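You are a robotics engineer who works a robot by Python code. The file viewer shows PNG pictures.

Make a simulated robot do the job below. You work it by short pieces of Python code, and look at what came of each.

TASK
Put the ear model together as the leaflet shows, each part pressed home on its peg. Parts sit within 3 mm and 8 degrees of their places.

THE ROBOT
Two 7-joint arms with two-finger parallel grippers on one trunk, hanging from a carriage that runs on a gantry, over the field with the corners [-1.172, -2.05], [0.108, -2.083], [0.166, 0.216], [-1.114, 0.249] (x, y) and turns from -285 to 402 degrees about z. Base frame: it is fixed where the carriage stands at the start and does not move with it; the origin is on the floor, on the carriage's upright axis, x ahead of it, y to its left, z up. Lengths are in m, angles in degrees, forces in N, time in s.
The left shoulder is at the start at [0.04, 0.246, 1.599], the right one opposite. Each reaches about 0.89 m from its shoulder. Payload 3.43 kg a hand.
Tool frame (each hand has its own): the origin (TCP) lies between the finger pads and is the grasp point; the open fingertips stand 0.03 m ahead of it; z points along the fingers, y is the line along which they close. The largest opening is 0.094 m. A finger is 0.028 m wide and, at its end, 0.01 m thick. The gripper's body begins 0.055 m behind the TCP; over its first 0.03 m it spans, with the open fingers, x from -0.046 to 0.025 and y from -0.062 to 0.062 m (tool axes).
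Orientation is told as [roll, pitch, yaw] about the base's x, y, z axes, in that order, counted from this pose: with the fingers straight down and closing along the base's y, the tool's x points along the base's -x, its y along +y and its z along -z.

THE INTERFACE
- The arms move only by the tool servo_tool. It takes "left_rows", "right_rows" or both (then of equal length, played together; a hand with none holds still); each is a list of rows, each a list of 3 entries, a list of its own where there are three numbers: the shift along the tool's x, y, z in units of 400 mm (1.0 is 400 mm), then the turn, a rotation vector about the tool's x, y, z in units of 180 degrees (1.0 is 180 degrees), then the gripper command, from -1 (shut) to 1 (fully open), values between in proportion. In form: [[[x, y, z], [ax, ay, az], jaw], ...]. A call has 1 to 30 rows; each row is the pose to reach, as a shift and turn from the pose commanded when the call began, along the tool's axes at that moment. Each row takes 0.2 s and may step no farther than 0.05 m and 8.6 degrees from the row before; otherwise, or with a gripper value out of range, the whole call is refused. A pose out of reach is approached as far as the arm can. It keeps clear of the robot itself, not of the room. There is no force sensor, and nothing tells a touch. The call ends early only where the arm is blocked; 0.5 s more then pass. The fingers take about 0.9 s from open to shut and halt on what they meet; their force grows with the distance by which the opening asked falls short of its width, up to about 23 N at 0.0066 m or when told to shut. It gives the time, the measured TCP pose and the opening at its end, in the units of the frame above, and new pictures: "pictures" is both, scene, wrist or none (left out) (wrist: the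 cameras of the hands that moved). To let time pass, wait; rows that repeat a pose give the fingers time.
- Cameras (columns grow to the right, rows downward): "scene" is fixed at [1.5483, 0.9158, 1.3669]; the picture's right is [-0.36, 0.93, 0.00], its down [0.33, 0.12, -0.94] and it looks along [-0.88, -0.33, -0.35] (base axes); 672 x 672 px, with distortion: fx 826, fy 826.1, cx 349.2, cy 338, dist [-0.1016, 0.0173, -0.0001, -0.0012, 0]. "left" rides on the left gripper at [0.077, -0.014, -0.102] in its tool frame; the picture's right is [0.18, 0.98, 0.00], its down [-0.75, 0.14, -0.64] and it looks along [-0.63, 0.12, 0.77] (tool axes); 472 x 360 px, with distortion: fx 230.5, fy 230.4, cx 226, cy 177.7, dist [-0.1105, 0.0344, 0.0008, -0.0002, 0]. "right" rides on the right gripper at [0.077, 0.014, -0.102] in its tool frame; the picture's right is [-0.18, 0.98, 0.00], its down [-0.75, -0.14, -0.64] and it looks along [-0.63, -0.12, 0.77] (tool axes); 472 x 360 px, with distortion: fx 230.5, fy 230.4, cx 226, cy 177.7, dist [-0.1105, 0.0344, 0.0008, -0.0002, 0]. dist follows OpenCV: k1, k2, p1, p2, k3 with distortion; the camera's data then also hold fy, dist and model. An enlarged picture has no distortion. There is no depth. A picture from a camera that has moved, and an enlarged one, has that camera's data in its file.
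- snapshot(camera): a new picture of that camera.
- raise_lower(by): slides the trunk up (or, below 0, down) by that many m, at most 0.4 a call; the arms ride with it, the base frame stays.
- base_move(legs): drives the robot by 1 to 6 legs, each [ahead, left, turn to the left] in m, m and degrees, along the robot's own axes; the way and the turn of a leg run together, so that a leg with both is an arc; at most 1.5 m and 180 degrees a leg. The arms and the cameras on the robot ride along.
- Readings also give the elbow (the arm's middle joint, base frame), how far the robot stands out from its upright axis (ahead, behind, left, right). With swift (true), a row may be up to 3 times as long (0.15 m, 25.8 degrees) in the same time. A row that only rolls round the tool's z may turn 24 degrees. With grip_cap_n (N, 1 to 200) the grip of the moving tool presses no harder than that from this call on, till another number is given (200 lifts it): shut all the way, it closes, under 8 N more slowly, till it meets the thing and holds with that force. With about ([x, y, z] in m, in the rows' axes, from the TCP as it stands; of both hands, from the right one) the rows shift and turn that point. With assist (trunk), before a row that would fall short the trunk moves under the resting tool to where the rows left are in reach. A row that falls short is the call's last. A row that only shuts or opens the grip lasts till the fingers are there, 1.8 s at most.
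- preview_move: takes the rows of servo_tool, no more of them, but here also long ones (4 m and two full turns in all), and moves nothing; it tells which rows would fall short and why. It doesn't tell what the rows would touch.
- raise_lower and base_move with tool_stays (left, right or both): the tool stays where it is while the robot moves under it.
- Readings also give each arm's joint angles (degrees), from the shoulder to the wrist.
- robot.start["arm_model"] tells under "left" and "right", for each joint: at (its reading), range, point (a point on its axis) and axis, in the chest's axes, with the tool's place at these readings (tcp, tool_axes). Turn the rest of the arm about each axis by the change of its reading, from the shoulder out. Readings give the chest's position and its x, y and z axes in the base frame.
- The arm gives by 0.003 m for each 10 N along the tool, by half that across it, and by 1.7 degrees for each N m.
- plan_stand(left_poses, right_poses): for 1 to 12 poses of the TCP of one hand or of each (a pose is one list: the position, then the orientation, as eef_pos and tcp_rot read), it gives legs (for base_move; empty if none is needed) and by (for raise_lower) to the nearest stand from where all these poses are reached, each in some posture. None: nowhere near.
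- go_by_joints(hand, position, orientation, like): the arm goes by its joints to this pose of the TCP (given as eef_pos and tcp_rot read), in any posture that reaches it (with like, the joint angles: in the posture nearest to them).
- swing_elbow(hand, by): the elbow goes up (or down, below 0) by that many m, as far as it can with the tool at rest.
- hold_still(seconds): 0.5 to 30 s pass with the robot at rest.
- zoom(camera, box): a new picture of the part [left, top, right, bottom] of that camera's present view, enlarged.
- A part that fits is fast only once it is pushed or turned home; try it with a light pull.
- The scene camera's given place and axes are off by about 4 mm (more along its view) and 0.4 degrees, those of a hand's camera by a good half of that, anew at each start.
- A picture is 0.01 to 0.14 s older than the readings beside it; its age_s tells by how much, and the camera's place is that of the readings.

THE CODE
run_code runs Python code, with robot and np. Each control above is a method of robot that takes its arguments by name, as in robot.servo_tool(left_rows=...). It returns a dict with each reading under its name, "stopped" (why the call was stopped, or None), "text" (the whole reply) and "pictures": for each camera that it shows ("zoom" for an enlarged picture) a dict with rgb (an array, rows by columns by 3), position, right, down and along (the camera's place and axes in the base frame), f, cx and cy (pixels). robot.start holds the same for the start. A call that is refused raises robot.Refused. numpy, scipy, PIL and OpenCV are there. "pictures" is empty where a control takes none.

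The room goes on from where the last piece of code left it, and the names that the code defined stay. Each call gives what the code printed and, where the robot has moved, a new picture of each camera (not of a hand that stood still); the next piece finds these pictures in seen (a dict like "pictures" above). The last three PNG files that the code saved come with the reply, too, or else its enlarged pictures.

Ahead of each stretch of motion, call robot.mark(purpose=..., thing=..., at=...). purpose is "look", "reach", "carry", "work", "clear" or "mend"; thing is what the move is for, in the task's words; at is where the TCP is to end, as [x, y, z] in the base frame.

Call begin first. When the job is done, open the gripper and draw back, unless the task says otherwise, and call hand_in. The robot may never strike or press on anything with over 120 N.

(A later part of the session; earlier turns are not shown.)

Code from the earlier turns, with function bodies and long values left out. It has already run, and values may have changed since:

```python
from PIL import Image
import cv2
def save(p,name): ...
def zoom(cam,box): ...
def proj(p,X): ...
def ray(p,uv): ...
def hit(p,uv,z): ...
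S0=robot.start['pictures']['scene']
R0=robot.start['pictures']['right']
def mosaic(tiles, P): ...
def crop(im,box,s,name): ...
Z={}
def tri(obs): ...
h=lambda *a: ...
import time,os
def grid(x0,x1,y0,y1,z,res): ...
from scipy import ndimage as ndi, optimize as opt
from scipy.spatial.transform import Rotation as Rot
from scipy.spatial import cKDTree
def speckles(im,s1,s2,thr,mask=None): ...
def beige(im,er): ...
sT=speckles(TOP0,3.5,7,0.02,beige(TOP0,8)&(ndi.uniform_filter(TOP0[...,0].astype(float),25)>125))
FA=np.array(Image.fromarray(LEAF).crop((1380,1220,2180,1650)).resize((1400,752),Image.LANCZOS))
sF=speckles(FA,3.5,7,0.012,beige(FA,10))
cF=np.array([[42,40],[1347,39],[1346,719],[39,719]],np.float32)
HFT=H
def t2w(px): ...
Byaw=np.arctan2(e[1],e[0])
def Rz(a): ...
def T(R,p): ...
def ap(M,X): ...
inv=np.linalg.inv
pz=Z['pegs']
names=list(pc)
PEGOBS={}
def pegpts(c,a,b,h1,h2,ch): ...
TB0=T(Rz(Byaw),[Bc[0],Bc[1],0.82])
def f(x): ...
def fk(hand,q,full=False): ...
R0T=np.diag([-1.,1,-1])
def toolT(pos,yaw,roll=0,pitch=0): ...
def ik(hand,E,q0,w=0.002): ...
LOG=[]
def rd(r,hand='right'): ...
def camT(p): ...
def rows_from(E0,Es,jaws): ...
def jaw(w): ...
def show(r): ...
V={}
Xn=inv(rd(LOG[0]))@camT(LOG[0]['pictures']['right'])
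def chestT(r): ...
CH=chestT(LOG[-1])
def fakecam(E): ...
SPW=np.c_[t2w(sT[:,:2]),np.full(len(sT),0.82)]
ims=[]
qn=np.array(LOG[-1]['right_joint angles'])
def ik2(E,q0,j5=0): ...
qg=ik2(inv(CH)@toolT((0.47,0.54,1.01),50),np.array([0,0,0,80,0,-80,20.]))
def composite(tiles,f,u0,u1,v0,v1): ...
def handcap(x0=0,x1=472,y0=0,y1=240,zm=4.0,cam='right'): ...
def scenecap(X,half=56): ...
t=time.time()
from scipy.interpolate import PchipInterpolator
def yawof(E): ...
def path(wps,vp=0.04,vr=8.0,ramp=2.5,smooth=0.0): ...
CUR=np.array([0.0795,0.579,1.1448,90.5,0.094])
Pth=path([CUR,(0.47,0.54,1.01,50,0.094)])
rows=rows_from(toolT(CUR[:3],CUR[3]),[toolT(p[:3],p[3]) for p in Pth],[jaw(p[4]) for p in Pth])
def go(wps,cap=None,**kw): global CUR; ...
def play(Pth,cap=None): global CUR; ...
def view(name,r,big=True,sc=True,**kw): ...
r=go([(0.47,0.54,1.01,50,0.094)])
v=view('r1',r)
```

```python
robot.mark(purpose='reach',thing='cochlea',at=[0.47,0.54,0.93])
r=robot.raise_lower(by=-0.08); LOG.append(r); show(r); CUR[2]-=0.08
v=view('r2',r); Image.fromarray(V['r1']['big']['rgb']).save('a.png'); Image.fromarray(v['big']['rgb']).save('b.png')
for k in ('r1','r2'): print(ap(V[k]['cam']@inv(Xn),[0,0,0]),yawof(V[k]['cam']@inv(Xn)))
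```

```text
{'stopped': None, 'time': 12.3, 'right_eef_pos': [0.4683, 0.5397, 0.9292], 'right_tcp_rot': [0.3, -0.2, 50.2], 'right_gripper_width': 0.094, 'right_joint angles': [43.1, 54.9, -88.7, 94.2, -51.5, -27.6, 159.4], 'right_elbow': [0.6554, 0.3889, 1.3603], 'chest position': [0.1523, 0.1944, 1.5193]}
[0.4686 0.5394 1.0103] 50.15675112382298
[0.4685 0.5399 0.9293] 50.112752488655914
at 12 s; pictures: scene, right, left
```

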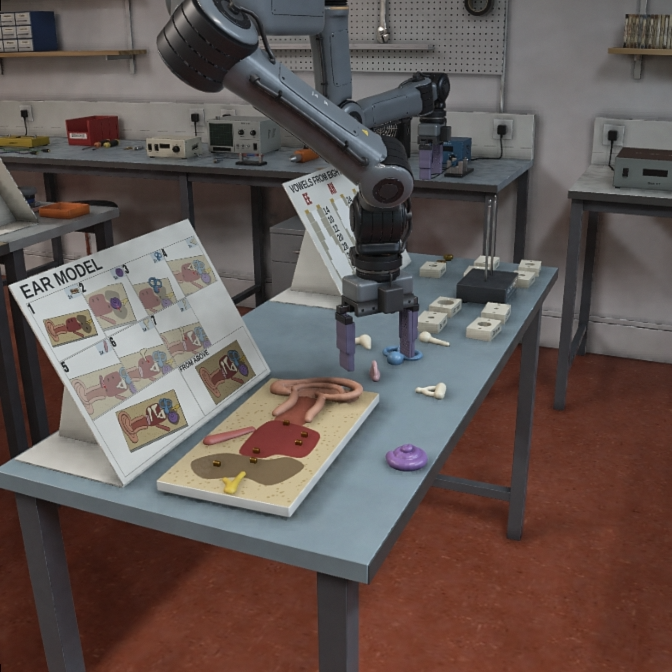

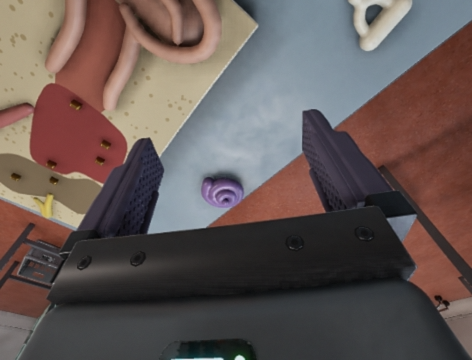

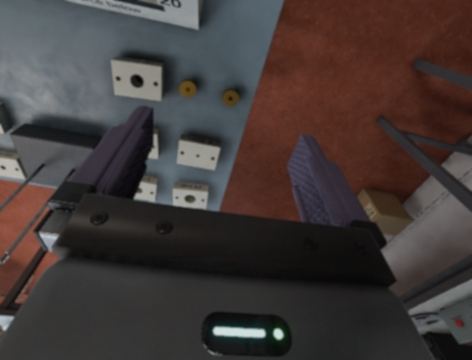

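View /workdir/runs/start0/a.png

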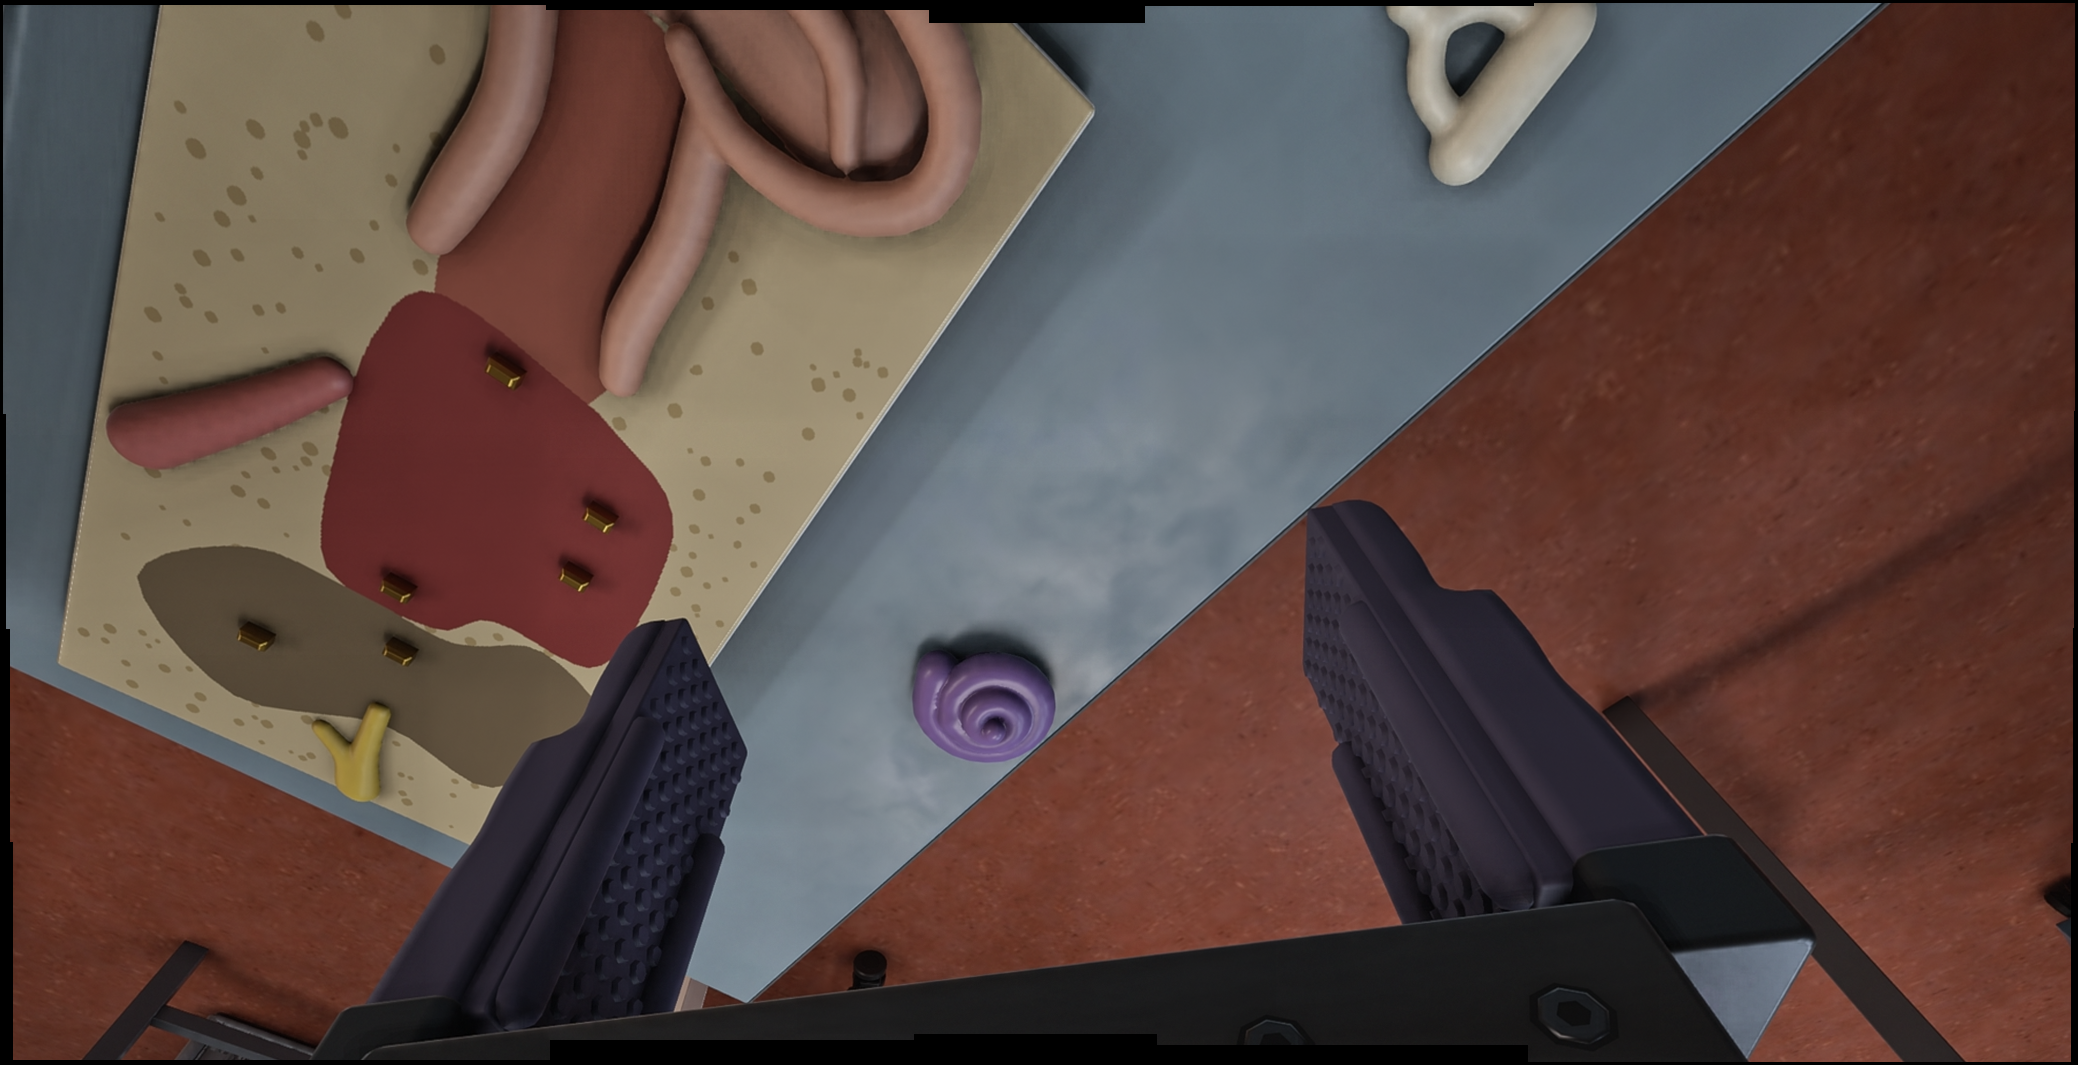

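```python
def setcam(p,C):
    q=dict(p); q.update(position=C[:3,3].copy(),right=C[:3,0].copy(),down=C[:3,1].copy(),along=C[:3,2].copy()); return q
def samp(p,P):
    uv=proj(p,P).astype(np.float32); im=cv2.remap(p['rgb'],uv[...,0],uv[...,1],cv2.INTER_CUBIC)
    im[((P-p['position'])@p['along'])<=0]=0; return im
BG=grid(-0.19,0.19,-0.105,0.105,0,0.0003)
def g2b(px): px=np.asarray(px,float); return np.stack([-0.19+px[...,0]*0.0003,0.105-px[...,1]*0.0003,0*px[...,0]],-1)
def beige(im,er):
    f=ndi.gaussian_filter(im.astype(np.float32),(1,1,0))+1e-3; r,g,b=f[...,0],f[...,1],f[...,2]
    m=(g/r>0.8)&(g/r<1.0)&(b/r<0.86)&(b/r>0.42)&(r>50)
    return ndi.binary_erosion(m,iterations=er)
MAP=ap(inv(TB0),SPW)[:,:2].copy()
def detect(p,Cb,search=0.015):
    """p picture, Cb camera pose in board frame -> refined pose, ids, normalised coords"""
    for it in range(2):
        q=setcam(p,Cb); im=samp(q,BG); s=speckles(im,3.5,7,0.015,beige(im,8))
        if len(s)<6: return None
        b=g2b(s[:,:2]); off=np.zeros(2)
        if it==0:
            D=(MAP[None]-b[:,None,:2]).reshape(-1,2); D=D[np.linalg.norm(D,axis=1)<search]
            cnt=np.array([len(x) for x in cKDTree(D).query_ball_point(D,0.0012)]); off=D[cnt.argmax()]
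        d=b-Cb[:3,3]; n=d@Cb[:3,:3]; n=n[:,:2]/n[:,2:]
        cur=b[:,:2]+off
        for th in ((0.002,0.0015,0.001) if it==0 else (0.0008,0.0005)):
            dd,i=cKDTree(MAP).query(cur); ok=dd<th
            if ok.sum()<6: return None
            def f(x):
                C=Cb@dT(x); m=ap(inv(C),np.c_[MAP[i[ok]],np.zeros(ok.sum())]); return np.r_[((m[:,:2]/m[:,2:]-n[ok])*m[:,2:]).ravel()/1e-4,x[:3]/0.01,x[3:]/0.02]
            x=opt.least_squares(f,np.zeros(6),loss='soft_l1').x; C=Cb@dT(x)
            dr=np.c_[n,np.ones(len(n))]@C[:3,:3].T; cur=(C[:3,3]-dr*(C[2,3]/dr[:,2:]))[:,:2]
        Cb=C
    dd,i=cKDTree(MAP).query(cur); ok=dd<0.0005
    return Cb,i[ok],n[ok],float(np.sqrt((dd[ok]**2).mean()))
def dT(x): return T(Rot.from_rotvec(x[3:6]).as_matrix(),x[:3])
def lg(M): return np.r_[M[:3,3],Rot.from_matrix(M[:3,:3]).as_rotvec()]
SC0=camT(S0)
n=ap(inv(SC0),SPW); SOBS=n[:,:2]/n[:,2:]
for k in ('r1','r2'):
    o=detect(V[k]['big'],inv(TB0)@V[k]['cam']); V[k]['det']=o; print(k,len(o[1]),o[3]*1000,lg(inv(V[k]['cam'])@TB0@o[0])*[1e3,1e3,1e3,57.3,57.3,57.3])
def bundle(keys):
    global MAP,SCB
    N=len(MAP); M0=MAP.copy()
    def un(x): return M0+x[:2*N].reshape(N,2)*1e-3,SCB@dT(x[2*N:2*N+6]*1e-3),[V[k]['det'][0]@dT(x[2*N+6+6*j:2*N+12+6*j]*1e-3) for j,k in enumerate(keys)]
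    def rs(C,P,n): 
        dr=np.c_[n,np.ones(len(n))]@C[:3,:3].T; return ((C[:3,3]-dr*(C[2,3]/dr[:,2:]))[:,:2]-P).ravel()/1e-4
    def f(x):
        M,S,Cs=un(x); dM=x[:2*N].reshape(N,2); c=M0-M0.mean(0); nr=(c**2).sum()**.5
        out=[rs(S,M,SOBS),dM.sum(0)*10,[100*(dM*c).sum()/nr,100*(dM[:,0]*c[:,1]-dM[:,1]*c[:,0]).sum()/nr]]
        for k,C in zip(keys,Cs): out.append(rs(C,M[V[k]['det'][1]],V[k]['det'][2]))
        return np.concatenate(out)
    r=opt.least_squares(f,np.zeros(2*N+6+6*len(keys)),loss='soft_l1',max_nfev=30)
    MAP,SCB,Cs=un(r.x)
    for k,C in zip(keys,Cs): V[k]['det']=(C,)+V[k]['det'][1:]
    print('rms 0.1mm',r.fun.std(),'map change',np.abs(MAP-M0).max()*1000)
SCB=inv(TB0)@SC0
bundle(['r1','r2'])
for k in ('r1','r2'):
    o=detect(V[k]['big'],V[k]['det'][0],0.002); V[k]['det']=o; print(k,len(o[1]),o[3]*1000)
bundle(['r1','r2'])
for k in ('r1','r2'):
    B=V[k]['cam']@inv(V[k]['det'][0]); print(k,lg(B)*[1,1,1,57.3,57.3,57.3],V[k]['det'][0][:3,3])
print('scene',lg(SC0@inv(SCB))*[1,1,1,57.3,57.3,57.3])
q=cv2.perspectiveTransform(sF[None,:,:2],HFT)[0]; d,iF=cKDTree(sT[:,:2]).query(q); okF=d<1.5
A=np.c_[sF[okF,:2],np.ones(okF.sum())]; M=np.linalg.lstsq(A,MAP[iF[okF]],rcond=None)[0]; print(M*1000,(A@M-MAP[iF[okF]]).std(0)*1000)
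```

```text
r1 98 0.2074797789928958 [11.2891 -1.7561  8.1612 -0.0835 -0.4494 -0.1358]
r2 60 0.241301736888825 [10.748   0.2178  6.8386  0.0177 -0.5481 -0.253 ]
rms 0.1mm 0.370633633009935 map change 0.6160034860492325
r1 103 0.041922098775140776
r2 61 0.07787641457885279
rms 0.1mm 0.3688134580216314 map change 0.07994614964268454
r1 [ 0.5896  0.4325  0.8249 -0.0474  0.0852  1.2729] [-0.1799  0.0601  0.2869]
r2 [0.589  0.4327 0.8227 0.0817 0.1207 1.206 ] [-0.1795  0.0605  0.2077]
scene [0.5865 0.442  0.8201 0.2039 0.0497 0.9593]
[[   0.2744    0.0007]
 [   0.0014   -0.2778]
 [-192.1268  104.7025]] [0.0923 0.0888]
at 12 s; pictures: none, as the robot has not moved
```

```python
def cropv(p,c,half,s):
    x,y=int(round(c[0])),int(round(c[1])); im=np.array(Image.fromarray(p['rgb']).crop((x-half,y-half,x+half,y+half)).resize((2*half*s,2*half*s),Image.BICUBIC))
    return im,(x-half,y-half,s)
def gam(im,g=0.6): return (255*(im/255.)**g).astype(np.uint8)
p=setcam(V['r1']['big'],Xn)
ims=[]
for c in ((686,619),(746,752),(1310,510),(1304,668)):
    im,o=cropv(p,c,40,8); ims.append(gam(im)); 
Image.fromarray(np.vstack([np.hstack(ims[:2]),np.hstack(ims[2:])])).save('a.png')
print(proj(p,[[.014,-.047,.03],[-.014,-.047,.03],[.014,.047,.03],[-.014,.047,.03]]))
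ims=[]
for k in ('r1','r2'):
    q=V[k]['sc']; im=gam(cv2.resize(q['rgb'],None,fx=1.5,fy=1.5,interpolation=cv2.INTER_CUBIC),0.8); ims.append(im)
    print(k,(proj(q,ap(V[k]['E'],[[sx*.014,sy,.03] for sx in(1,-1) for sy in (-.057,-.047,.047,.057)]))+0.5)*1.5-0.5)
Image.fromarray(np.hstack(ims)).save('b.png')
```

```text
[[ 694.0309  602.4363]
 [ 754.4906  739.4   ]
 [1292.4787  499.9021]
 [1288.9291  658.3617]]
r1 [[154.9076 596.638 ]
 [209.4702 586.439 ]
 [702.6756 494.2479]
 [753.138  484.8154]
 [238.9013 646.6462]
 [294.1982 636.0539]
 [793.6658 540.3793]
 [844.731  530.5976]]
r2 [[162.6866 597.8521]
 [216.0442 586.1417]
 [698.7668 480.1986]
 [748.1983 469.3499]
 [245.0677 655.317 ]
 [299.1271 643.1648]
 [787.8471 533.3037]
 [837.8572 522.0617]]
at 12 s; pictures: a.png
```

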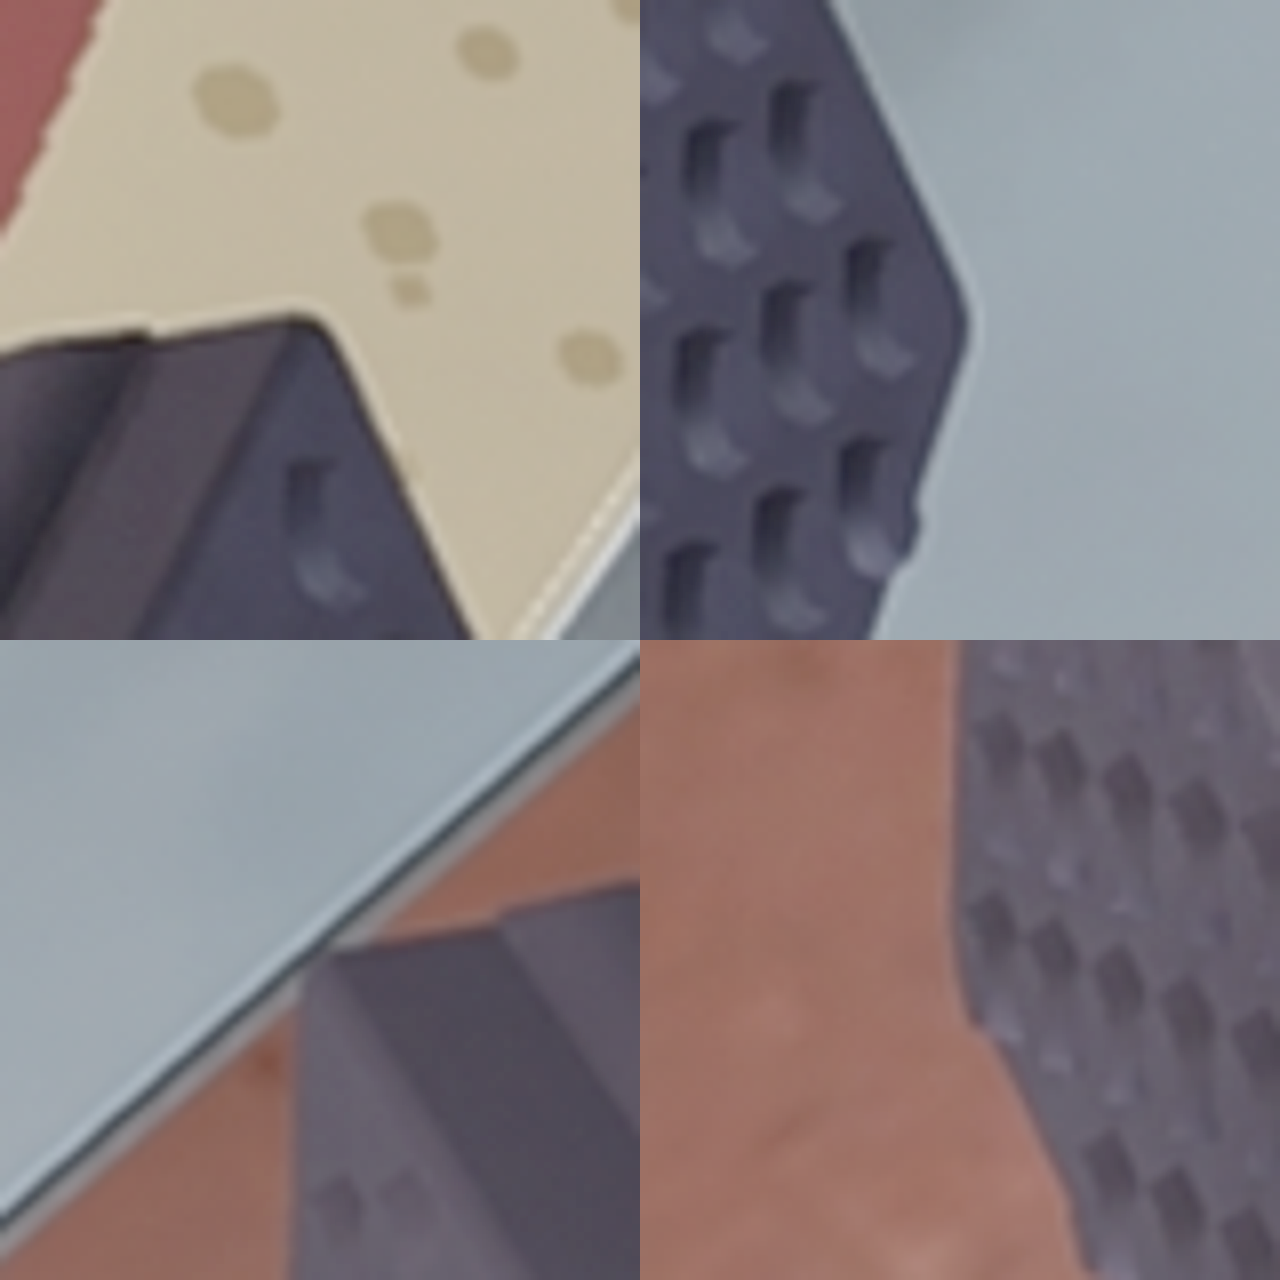

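View /workdir/runs/start0/b.png

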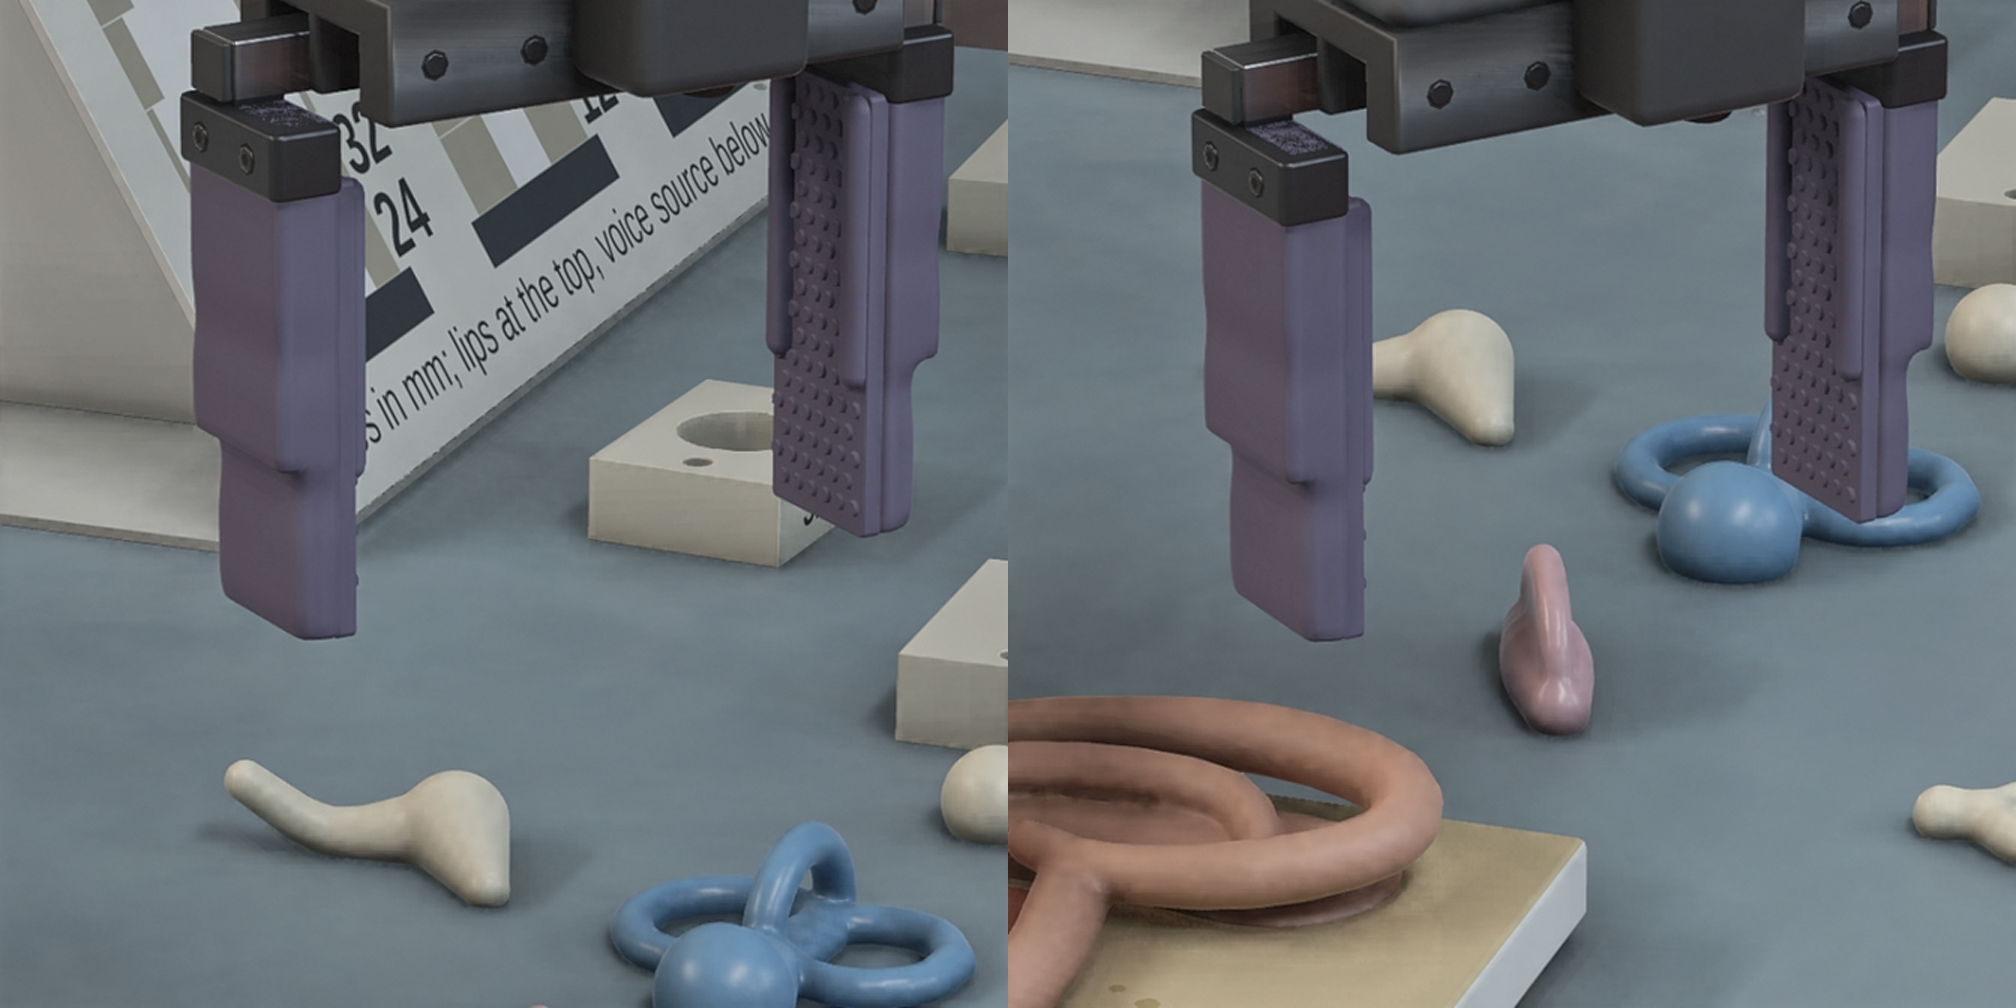

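```python
def nrm(p,uv): return (np.asarray(uv,float)-[p['cx'],p['cy']])/p['f']
FH=nrm(V['r1']['big'],[(686.2,617.6),(747.3,751.8),(1307.3,509.1),(1302.3,668.2)]); FS=np.array([[1,-1],[-1,-1],[1,1],[-1,1]])
hs=lambda s,*a:(np.array(a,float)+0.5)/s-0.5
SF=[('r1',1,nrm(V['r1']['sc'],hs(1.5,356,634))),('r1',2,nrm(V['r1']['sc'],hs(1.5,773,495))),('r1',3,nrm(V['r1']['sc'],hs(1.5,864,538))),
    ('r2',1,nrm(V['r2']['sc'],hs(1.5,355,636))),('r2',2,nrm(V['r2']['sc'],hs(1.5,763,473))),('r2',3,nrm(V['r2']['sc'],hs(1.5,852,523))),
    ('r0',3,nrm(V['r0']['sc'],hs(2,882,838)))]
D2R=np.pi/180
def sc6(a,b): return np.array([a*1e-3]*3+[b*D2R]*3)
Xnom0=Xn.copy(); Xnom0[:3,3]=[0.077,0.014,-0.102]
def scaled(C,s): C=C.copy(); C[:3,3]*=s; return C
def calib(keys,verbose=True):
    global X,Xnom,TB,SCW,SCALE,FG
    def un(x):
        s=1+x[0]*1e-3; B=T(Rz(Byaw+x[4]*1e-3),TB0[:3,3]+x[1:4]*1e-3); Xa=Xnom0@dT(x[5:11]*1e-3); Xb=Xa@dT(x[11:17]*1e-3)
        fg=np.c_[FS[:,0]*(0.014+x[17]*1e-3),FS[:,1]*(0.0485+x[18]*1e-3),np.full(4,0.03)]
        S=B@scaled(SCB,s)@dT(x[19:25]*1e-3)
        return s,B,Xa,Xb,fg,S,{k:V[k]['E']@dT(x[25+6*j:31+6*j]*1e-3) for j,k in enumerate(keys)}
    def f(x):
        s,B,Xa,Xb,fg,S,Es=un(x); o=[x[5:11]*1e-3/sc6(0.3,0.3),x[11:17]*1e-3/sc6(2.3,0.23),[x[17]/0.7,x[18]/1.5],lg(inv(SC0)@S)/(sc6(4,0.4)*[1,1,1.5,1,1,1])]
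        # scene pose about the board: rotation about the board centre is the loose direction
        Sb=inv(B)@S; m=ap(inv(Sb),np.c_[MAP*s,np.zeros(len(MAP))][::4]); m0=ap(inv(SCB),np.c_[MAP,np.zeros(len(MAP))][::4]); o.append(((m[:,:2]/m[:,2:]-m0[:,:2]/m0[:,2:])/6e-5).ravel())
        m=ap(inv(Xb),fg); o.append(((m[:,:2]/m[:,2:]-FH)*922/1.2).ravel())
        for k,i,n in SF:
            if k in Es: m=ap(inv(S)@Es[k],fg[i]); o.append((m[:2]/m[2]-n)*4750/1.5)
        for k,E in Es.items():
            o.append(lg(inv(V[k]['E'])@E)/sc6(0.9,0.1)); o.append(lg(inv(V[k]['cam']@inv(Xa))@E)/sc6(0.6,0.08))
            if V[k].get('det') is not None:
                Cb=inv(B)@E@Xb; ids,n=V[k]['det'][1:3]; dr=np.c_[n,np.ones(len(n))]@Cb[:3,:3].T
                o.append(((Cb[:3,3]-dr*(Cb[2,3]/dr[:,2:]))[:,:2]-MAP[ids]*s).ravel()/1e-4)
        return np.concatenate(o)
    r=opt.least_squares(f,np.zeros(25+6*len(keys)))
    SCALE,TB,Xnom,X,FG,SCW,Es=un(r.x); sd=np.sqrt(np.diag(inv(r.jac.T@r.jac)))
    for k in Es: V[k]['Et']=Es[k]
    if verbose:
        U=[1e3]*3+[57.3]*3
        print('scale',SCALE,'+-',sd[0]/1e3,'board',TB[:3,3],np.degrees(Byaw+r.x[4]*1e-3),sd[1:5]); print('X',X[:3,3],lg(inv(Xnom)@X)*U,sd[11:17],'pad',FG[2]); print('scene',lg(inv(SC0)@SCW)*U)
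        for k,E in Es.items(): print(k,E[:3,3],round(yawof(E),2),'read',(lg(inv(E)@V[k]['E'])*U).round(2),'cam',(lg(inv(E)@V[k]['cam']@inv(Xnom))*U).round(2),'cmd',(V[k]['cmd'][:3]-E[:3,3])*1e3)
        print('cost',2*r.cost,len(r.fun))
calib(['r0','r1','r2'])
```

```text
scale 1.005074606188409 +- 0.0025246707242615415 board [0.5905 0.4316 0.819 ] 1.2382614250064197 [0.5701 0.5326 0.588  1.31  ]
X [ 0.0772  0.0138 -0.0982] [-0.4022 -2.5391  2.6774 -0.0653 -0.0713 -0.0543] [0.3248 0.3216 0.4682 0.8962 1.2035 1.2759] pad [0.0138 0.048  0.03  ]
scene [-3.3598  1.0143 -5.1709  0.0233 -0.3347  0.0972]
r0 [0.0785 0.5783 1.1442] 90.47 read [-0.4  -1.36 -1.23  0.04  0.02 -0.03] cam [ 0.38  0.56  0.54 -0.02 -0.01  0.02] cmd [0.9514 0.7161 0.6275]
r1 [0.4683 0.5391 1.0092] 50.22 read [ 1.13 -0.13  0.14 -0.08  0.03  0.02] cam [-0.52 -0.22 -0.95  0.07  0.04 -0.03] cmd [1.6805 0.9484 0.7577]
r2 [0.4687 0.5396 0.9298] 50.24 read [ 0.18  0.41  0.59 -0.03 -0.    0.04] cam [-0.2   0.16  0.63 -0.04 -0.04  0.03] cmd [1.2745 0.4276 0.2093]
cost 78.79657521823783 474
at 12 s; pictures: none, as the robot has not moved
```

```python
def SCp(p): return setcam(p,SCW)
def HCp(k,key='big'):
    v=V[k]; C=TB@scaled(v['det'][0],SCALE) if v.get('det') is not None and len(v['det'][1])>=25 else v['Et']@X
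    return setcam(v[key],C)
Z['corner']=zoom('scene',[270,485,320,535]); Z['tcorner']=zoom('scene',[340,540,400,600])
Z['coch2']=scenecap([0.579,0.632,0.81])
print(Z['corner']['f'],Z['tcorner']['f'])
a=np.hstack([Z['corner']['rgb'],Z['tcorner']['rgb'],cropv(V['r1']['big'],(748,1002),42,8)[0]]); Image.fromarray(a).save('a.png')
G=grid(0.53,0.63,0.57,0.67,0.811,0.0002)
Image.fromarray(np.hstack([samp(HCp('r1'),G),samp(HCp('r2'),G),samp(SCp(Z['coch2']),G)])).save('b.png')
```

```text
10934.2 9012.6
at 12 s; pictures: b.png
```

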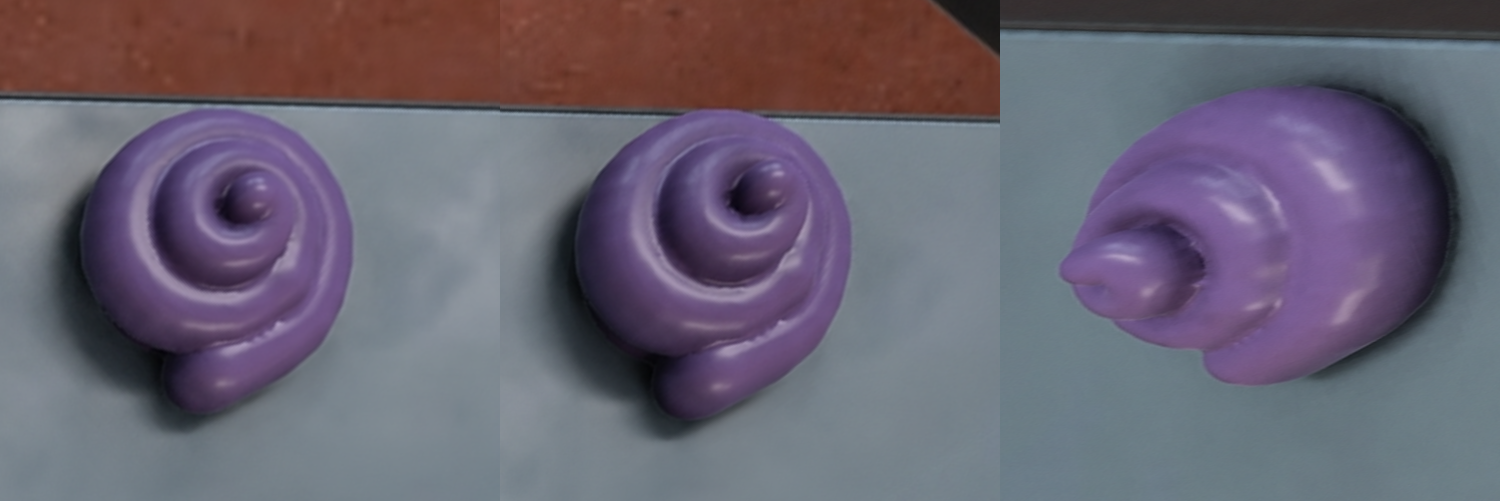

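View /workdir/runs/start0/a.png

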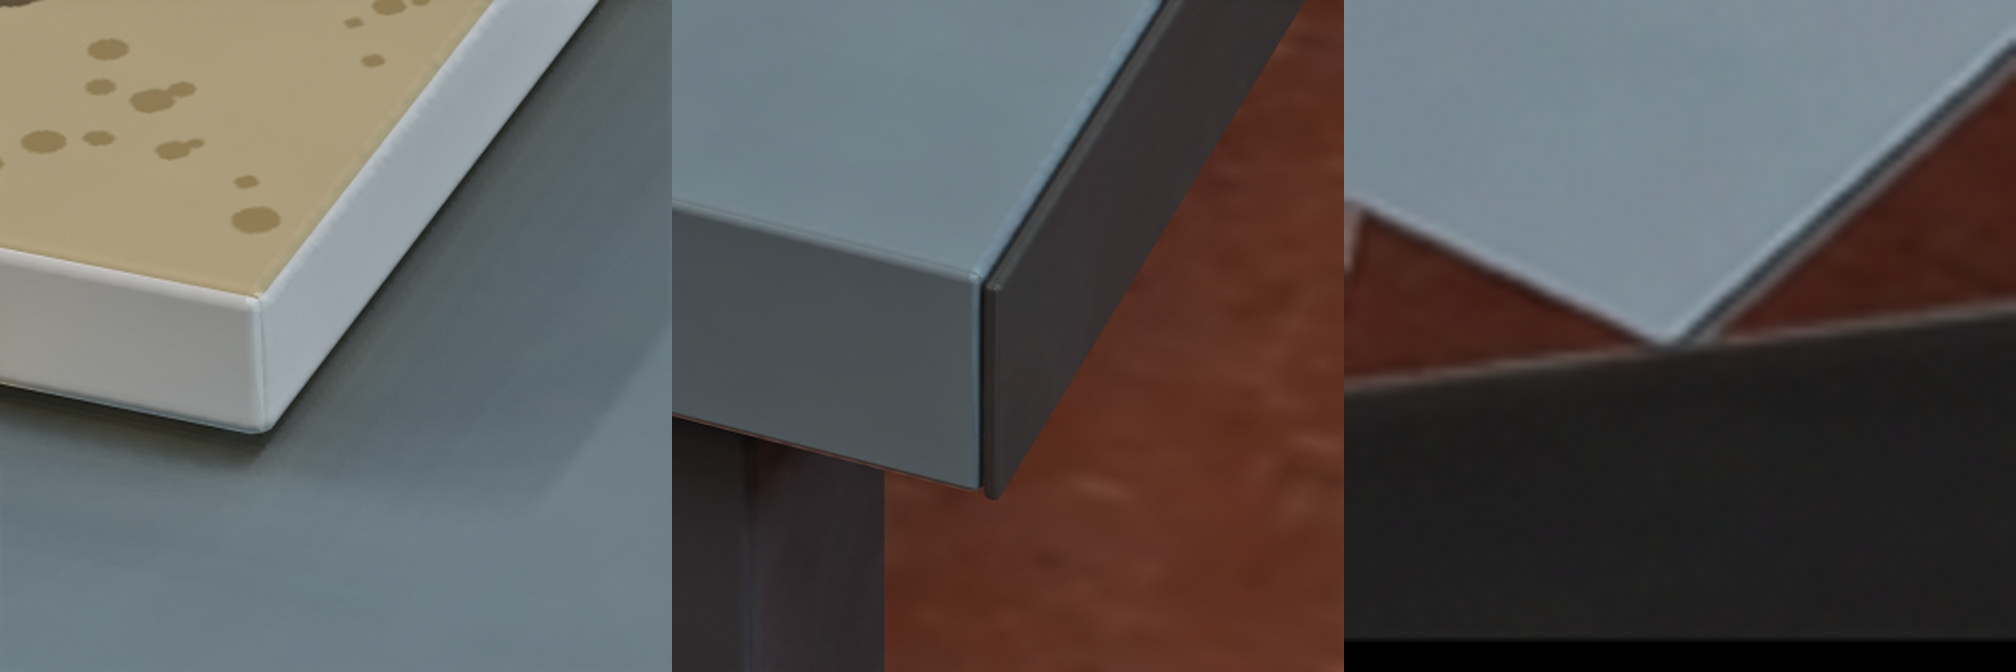

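```python
from PIL import ImageDraw
def contour(mask,step=3,sm=2.0,holes=True,minlen=30):
    cs,_=cv2.findContours(mask.astype(np.uint8),cv2.RETR_CCOMP if holes else cv2.RETR_EXTERNAL,cv2.CHAIN_APPROX_NONE)
    P=[];Nn=[]; mf=ndi.gaussian_filter(mask.astype(np.float32),2)
    for c in cs:
        c=c[:,0,:].astype(float)
        if len(c)<minlen: continue
        c=ndi.gaussian_filter1d(c,sm,axis=0,mode='wrap'); t=ndi.gaussian_filter1d(c,sm*1.5,axis=0,order=1,mode='wrap'); n=np.c_[t[:,1],-t[:,0]]; n/=np.linalg.norm(n,axis=1,keepdims=True)+1e-9
        if ndi.map_coordinates(mf,(c+2*n).T[::-1],order=1).mean()>ndi.map_coordinates(mf,(c-2*n).T[::-1],order=1).mean(): n=-n
        P.append(c[::step]); Nn.append(n[::step])
    return np.vstack(P),np.vstack(Nn)
def profile(im,P,Nn,ts):
    Q=P[:,None]+ts[None,:,None]*Nn[:,None]; im=im.astype(np.float32)
    if im.ndim==2: im=im[...,None]
    return np.stack([ndi.map_coordinates(im[...,c],[Q[...,1],Q[...,0]],order=1,mode='nearest') for c in range(im.shape[2])],-1)
def biggest(m,seed=None):
    l,n=ndi.label(m)
    if seed is None: return l==(np.bincount(l.ravel())[1:].argmax()+1)
    ys,xs=np.nonzero(m); j=((xs-seed[0])**2+(ys-seed[1])**2).argmin(); return l==l[ys[j],xs[j]]
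Ff=ndi.gaussian_filter(FA.astype(np.float32),(0.8,0.8,0)); r_,g_,b_=Ff[...,0],Ff[...,1],Ff[...,2]
bone=(g_>75)&(g_/r_>0.92)&(b_/r_>0.72)&(b_/r_<1.0)
FM={'coc':ndi.binary_fill_holes(ndi.binary_closing(biggest(ndi.binary_closing((b_>g_*1.2)&(r_>g_*1.05)&(b_>55)&(b_>r_),iterations=3),(1120,560)),iterations=3)),
 'can':biggest(ndi.binary_closing((b_>r_*1.25)&(g_>r_*1.1)&(b_>62),iterations=3),(1030,370)),
 'mal':biggest(bone,(693,235)),'inc':biggest(ndi.binary_opening(bone,iterations=2),(785,235)),'sta':biggest(ndi.binary_opening(bone,iterations=2),(938,395)),
 'drum':ndi.binary_fill_holes(ndi.binary_closing(biggest(ndi.binary_closing((r_>80)&(b_>62)&(r_>g_*1.15)&(b_>g_*0.95),iterations=2),(598,380)),iterations=4))}
FC={}; ov=cv2.resize(FA,None,fx=2,fy=2,interpolation=cv2.INTER_CUBIC); mxF=Ff.max(2)
for k,m in FM.items():
    P,Nn=contour(m); ts=np.arange(-4,9,0.25); pr=profile(mxF,P,Nn,ts)[...,0]
    out=[]
    for p_,n_,y in zip(P,Nn,pr):
        j0=np.argmin(np.where(ts>-1,y,999)); g=-np.gradient(y); j=np.argmax(g[:j0+1]); w=np.clip(g[:j0+1]-0.5*g[j],0,None)*(abs(np.arange(j0+1)-j)<10)
        if w.sum()>0 and y[j0]<55: out.append(p_+n_*((w*ts[:j0+1]).sum()/w.sum()))
    FC[k]=np.array(out); print(k,len(P),len(out))
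    for q in FC[k]: cv2.circle(ov,tuple(np.round((q*2+0.5)*4).astype(int).tolist()),5,(0,255,0),-1,cv2.LINE_AA,2)
Image.fromarray(ov[200:1300,1080:2500]).save('a.png')
```

```text
coc 190 190
can 500 497
mal 169 166
inc 410 392
sta 410 392
drum 129 113
at 12 s; pictures: a.png
```

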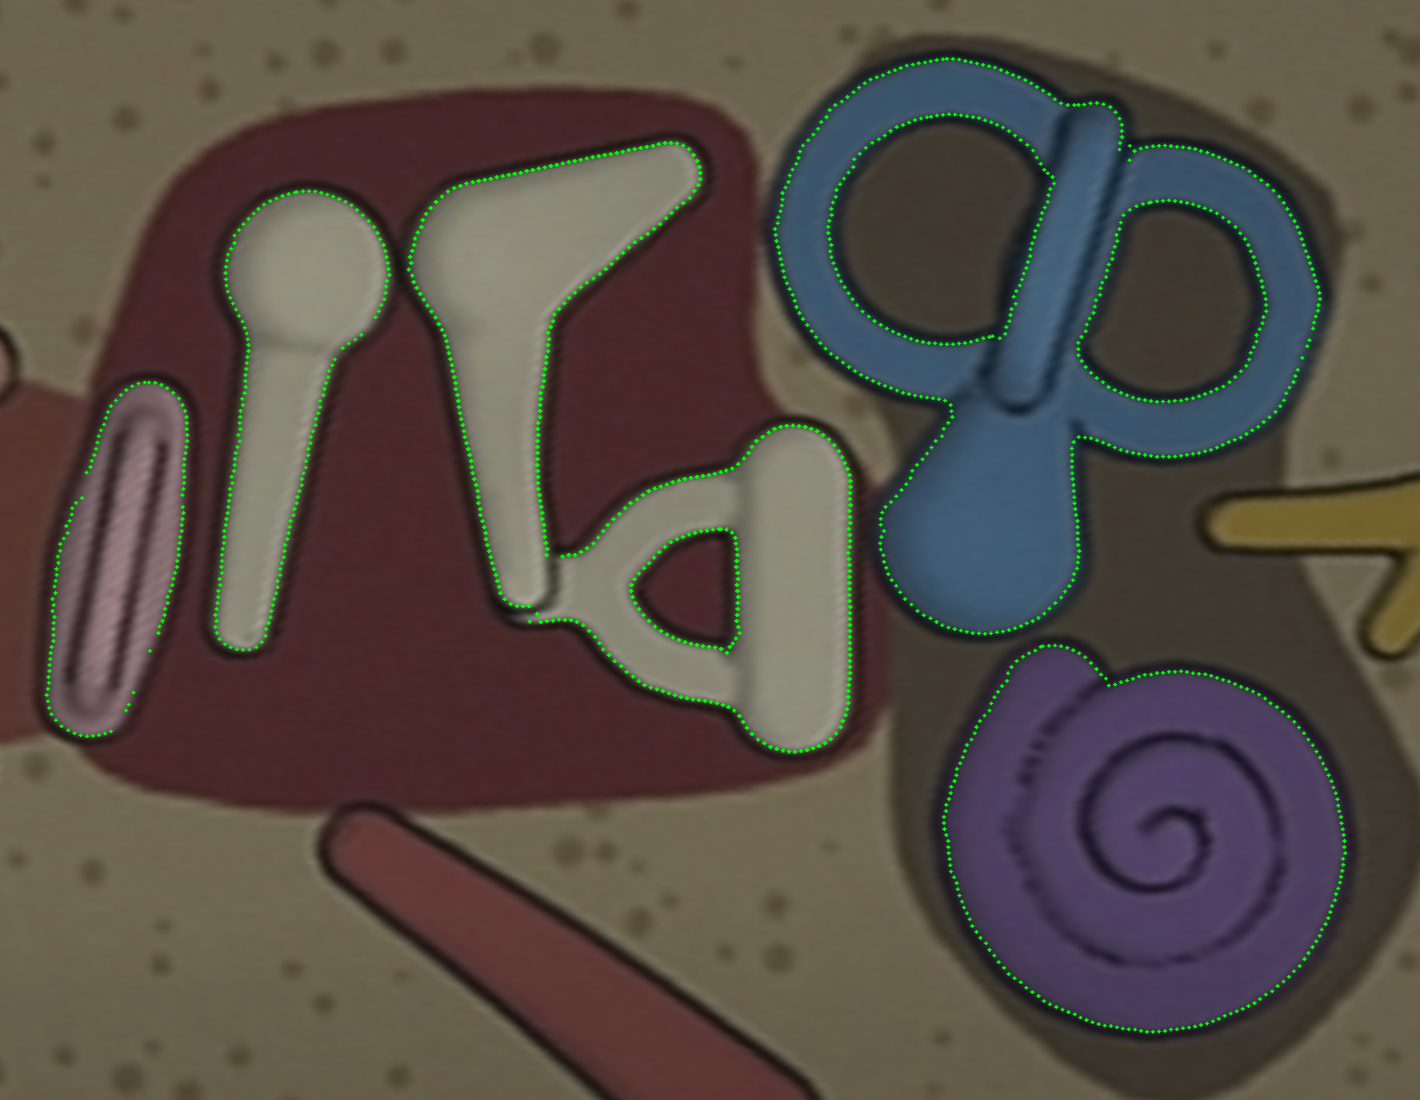

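```python
def refresh():
    global HF,PEG,PEGD,FB
    HF,_=cv2.findHomography(sF[okF,:2],MAP[iF[okF]]*SCALE*1000,0)
    FB={k:cv2.perspectiveTransform(c[None],HF)[0] for k,c in FC.items()}
    q=SCp(pz)
    def f(x): return np.concatenate([(proj(q,ap(TB,pegpts(x[5+2*j:7+2*j],*x[:5])))-PEGOBS[k]).ravel() for j,k in enumerate(names)])
    r=opt.least_squares(f,[.0025,.0045,.005,.007,.0015]+[0,0]*6,x_scale=1e-3); PEGD=r.x[:5]; PEG={k:r.x[5+2*j:7+2*j]*1000 for j,k in enumerate(names)}
refresh(); print(PEGD*1000,PEG)
def circ(P):
    r=opt.least_squares(lambda x:np.linalg.norm(P-x[:2],axis=1)-x[2],np.r_[P.mean(0),10],loss='soft_l1',f_scale=0.1); return r.x,r.fun.std()
P=FB['mal']-PEG['mal']; print('mal',circ(P[(P[:,1]>-6)]))
P=FB['can']-PEG['can']; print('can',circ(P[(P[:,1]<1)]))
P=FB['inc']-PEG['inc']; print('inc',circ(P[(P[:,0]<-4)&(P[:,1]>-5)]))
P=FB['sta']-PEG['sta']; print('sta',circ(P[(P[:,1]>16.5)&(abs(P[:,0])<9)]),circ(P[(P[:,1]<-16.5)&(abs(P[:,0])<9)]))
P=FB['drum']-PEG['drum']; print('drum',circ(P[(P[:,1]>20)]),circ(P[(P[:,1]<-20)]))
print('outline',cv2.perspectiveTransform(cF[None].astype(float),HF)[0])
q=SCp(Z['corner']); a=hit(q,[259,297],TB[2,3]); print(ap(inv(TB),a))
d=ray(q,[262,434]); t=((a-q['position'])[:2]@d[:2])/(d[:2]@d[:2]); print('board foot',q['position']+t*d)
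print('table corner',tri([(SCp(Z['tcorner']),[977-672,272]),(HCp('r1'),[706+(1664-1344)/8,960+346/8])]))
ims=[]
for k in names:
    for vk in ('r1','r2'):
        p=HCp(vk); W=ap(TB,pegpts(PEG[k]/1000,*PEGD)); uv=proj(p,W); im,o=cropv(p,uv.mean(0),32,5); im=gam(im,0.8)
        c=PEG[k]/1000; a_,b_,h1,h2,ch=PEGD
        for z_,e in ((0,0),(h1,0),(h2,ch)):
            uv=proj(p,ap(TB,[[c[0]+sx*(a_-e),c[1]+sy*(b_-e),z_] for sx,sy in((1,1),(1,-1),(-1,-1),(-1,1))]))
            cv2.polylines(im,[np.round(((uv-o[:2]+0.5)*5-0.5)*8).astype(np.int32)],True,(0,255,255),1,cv2.LINE_AA,3)
        ims.append(im)
Image.fromarray(np.vstack([np.hstack(ims[0::2]),np.hstack(ims[1::2])])).save('a.png')
```

```text
[2.337  4.5012 5.4214 6.9842 1.1821] {'drum': array([-27.2837,  -0.5352]), 'mal': array([-1.1942, 39.5985]), 'inc': array([24.2922, 41.6451]), 'sta': array([65.9132, -4.4082]), 'can': array([92.0093,  3.7187]), 'coc': array([117.1568, -38.2791])}
mal (array([-0.4277,  0.2848, 11.1888]), np.float64(0.09492794869427033))
can (array([-0.4198, -0.241 , 13.8158]), np.float64(0.20065250988517525))
inc (array([ 0.1453, -0.1   , 11.6706]), np.float64(0.15722825219075476))
sta (array([-0.3422, 15.5309,  7.4579]), np.float64(0.2613142349647118)) (array([ -0.2127, -14.6192,   7.8276]), np.float64(0.14159032438225982))
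drum (array([ 3.7386, 19.5533,  5.3978]), np.float64(0.09657176011812836)) (array([ -4.1477, -18.7468,   5.675 ]), np.float64(0.07202858886632094))
outline [[-181.8076   94.1932]
 [ 178.5002   95.2637]
 [ 178.9356  -94.4697]
 [-181.2468  -95.5033]]
[0.179  0.0947 0.    ]
board foot [0.7675 0.53   0.8043]
table corner (array([0.8171, 0.6504, 0.7989]), [0.11, 0.11])
at 12 s; pictures: a.png
```

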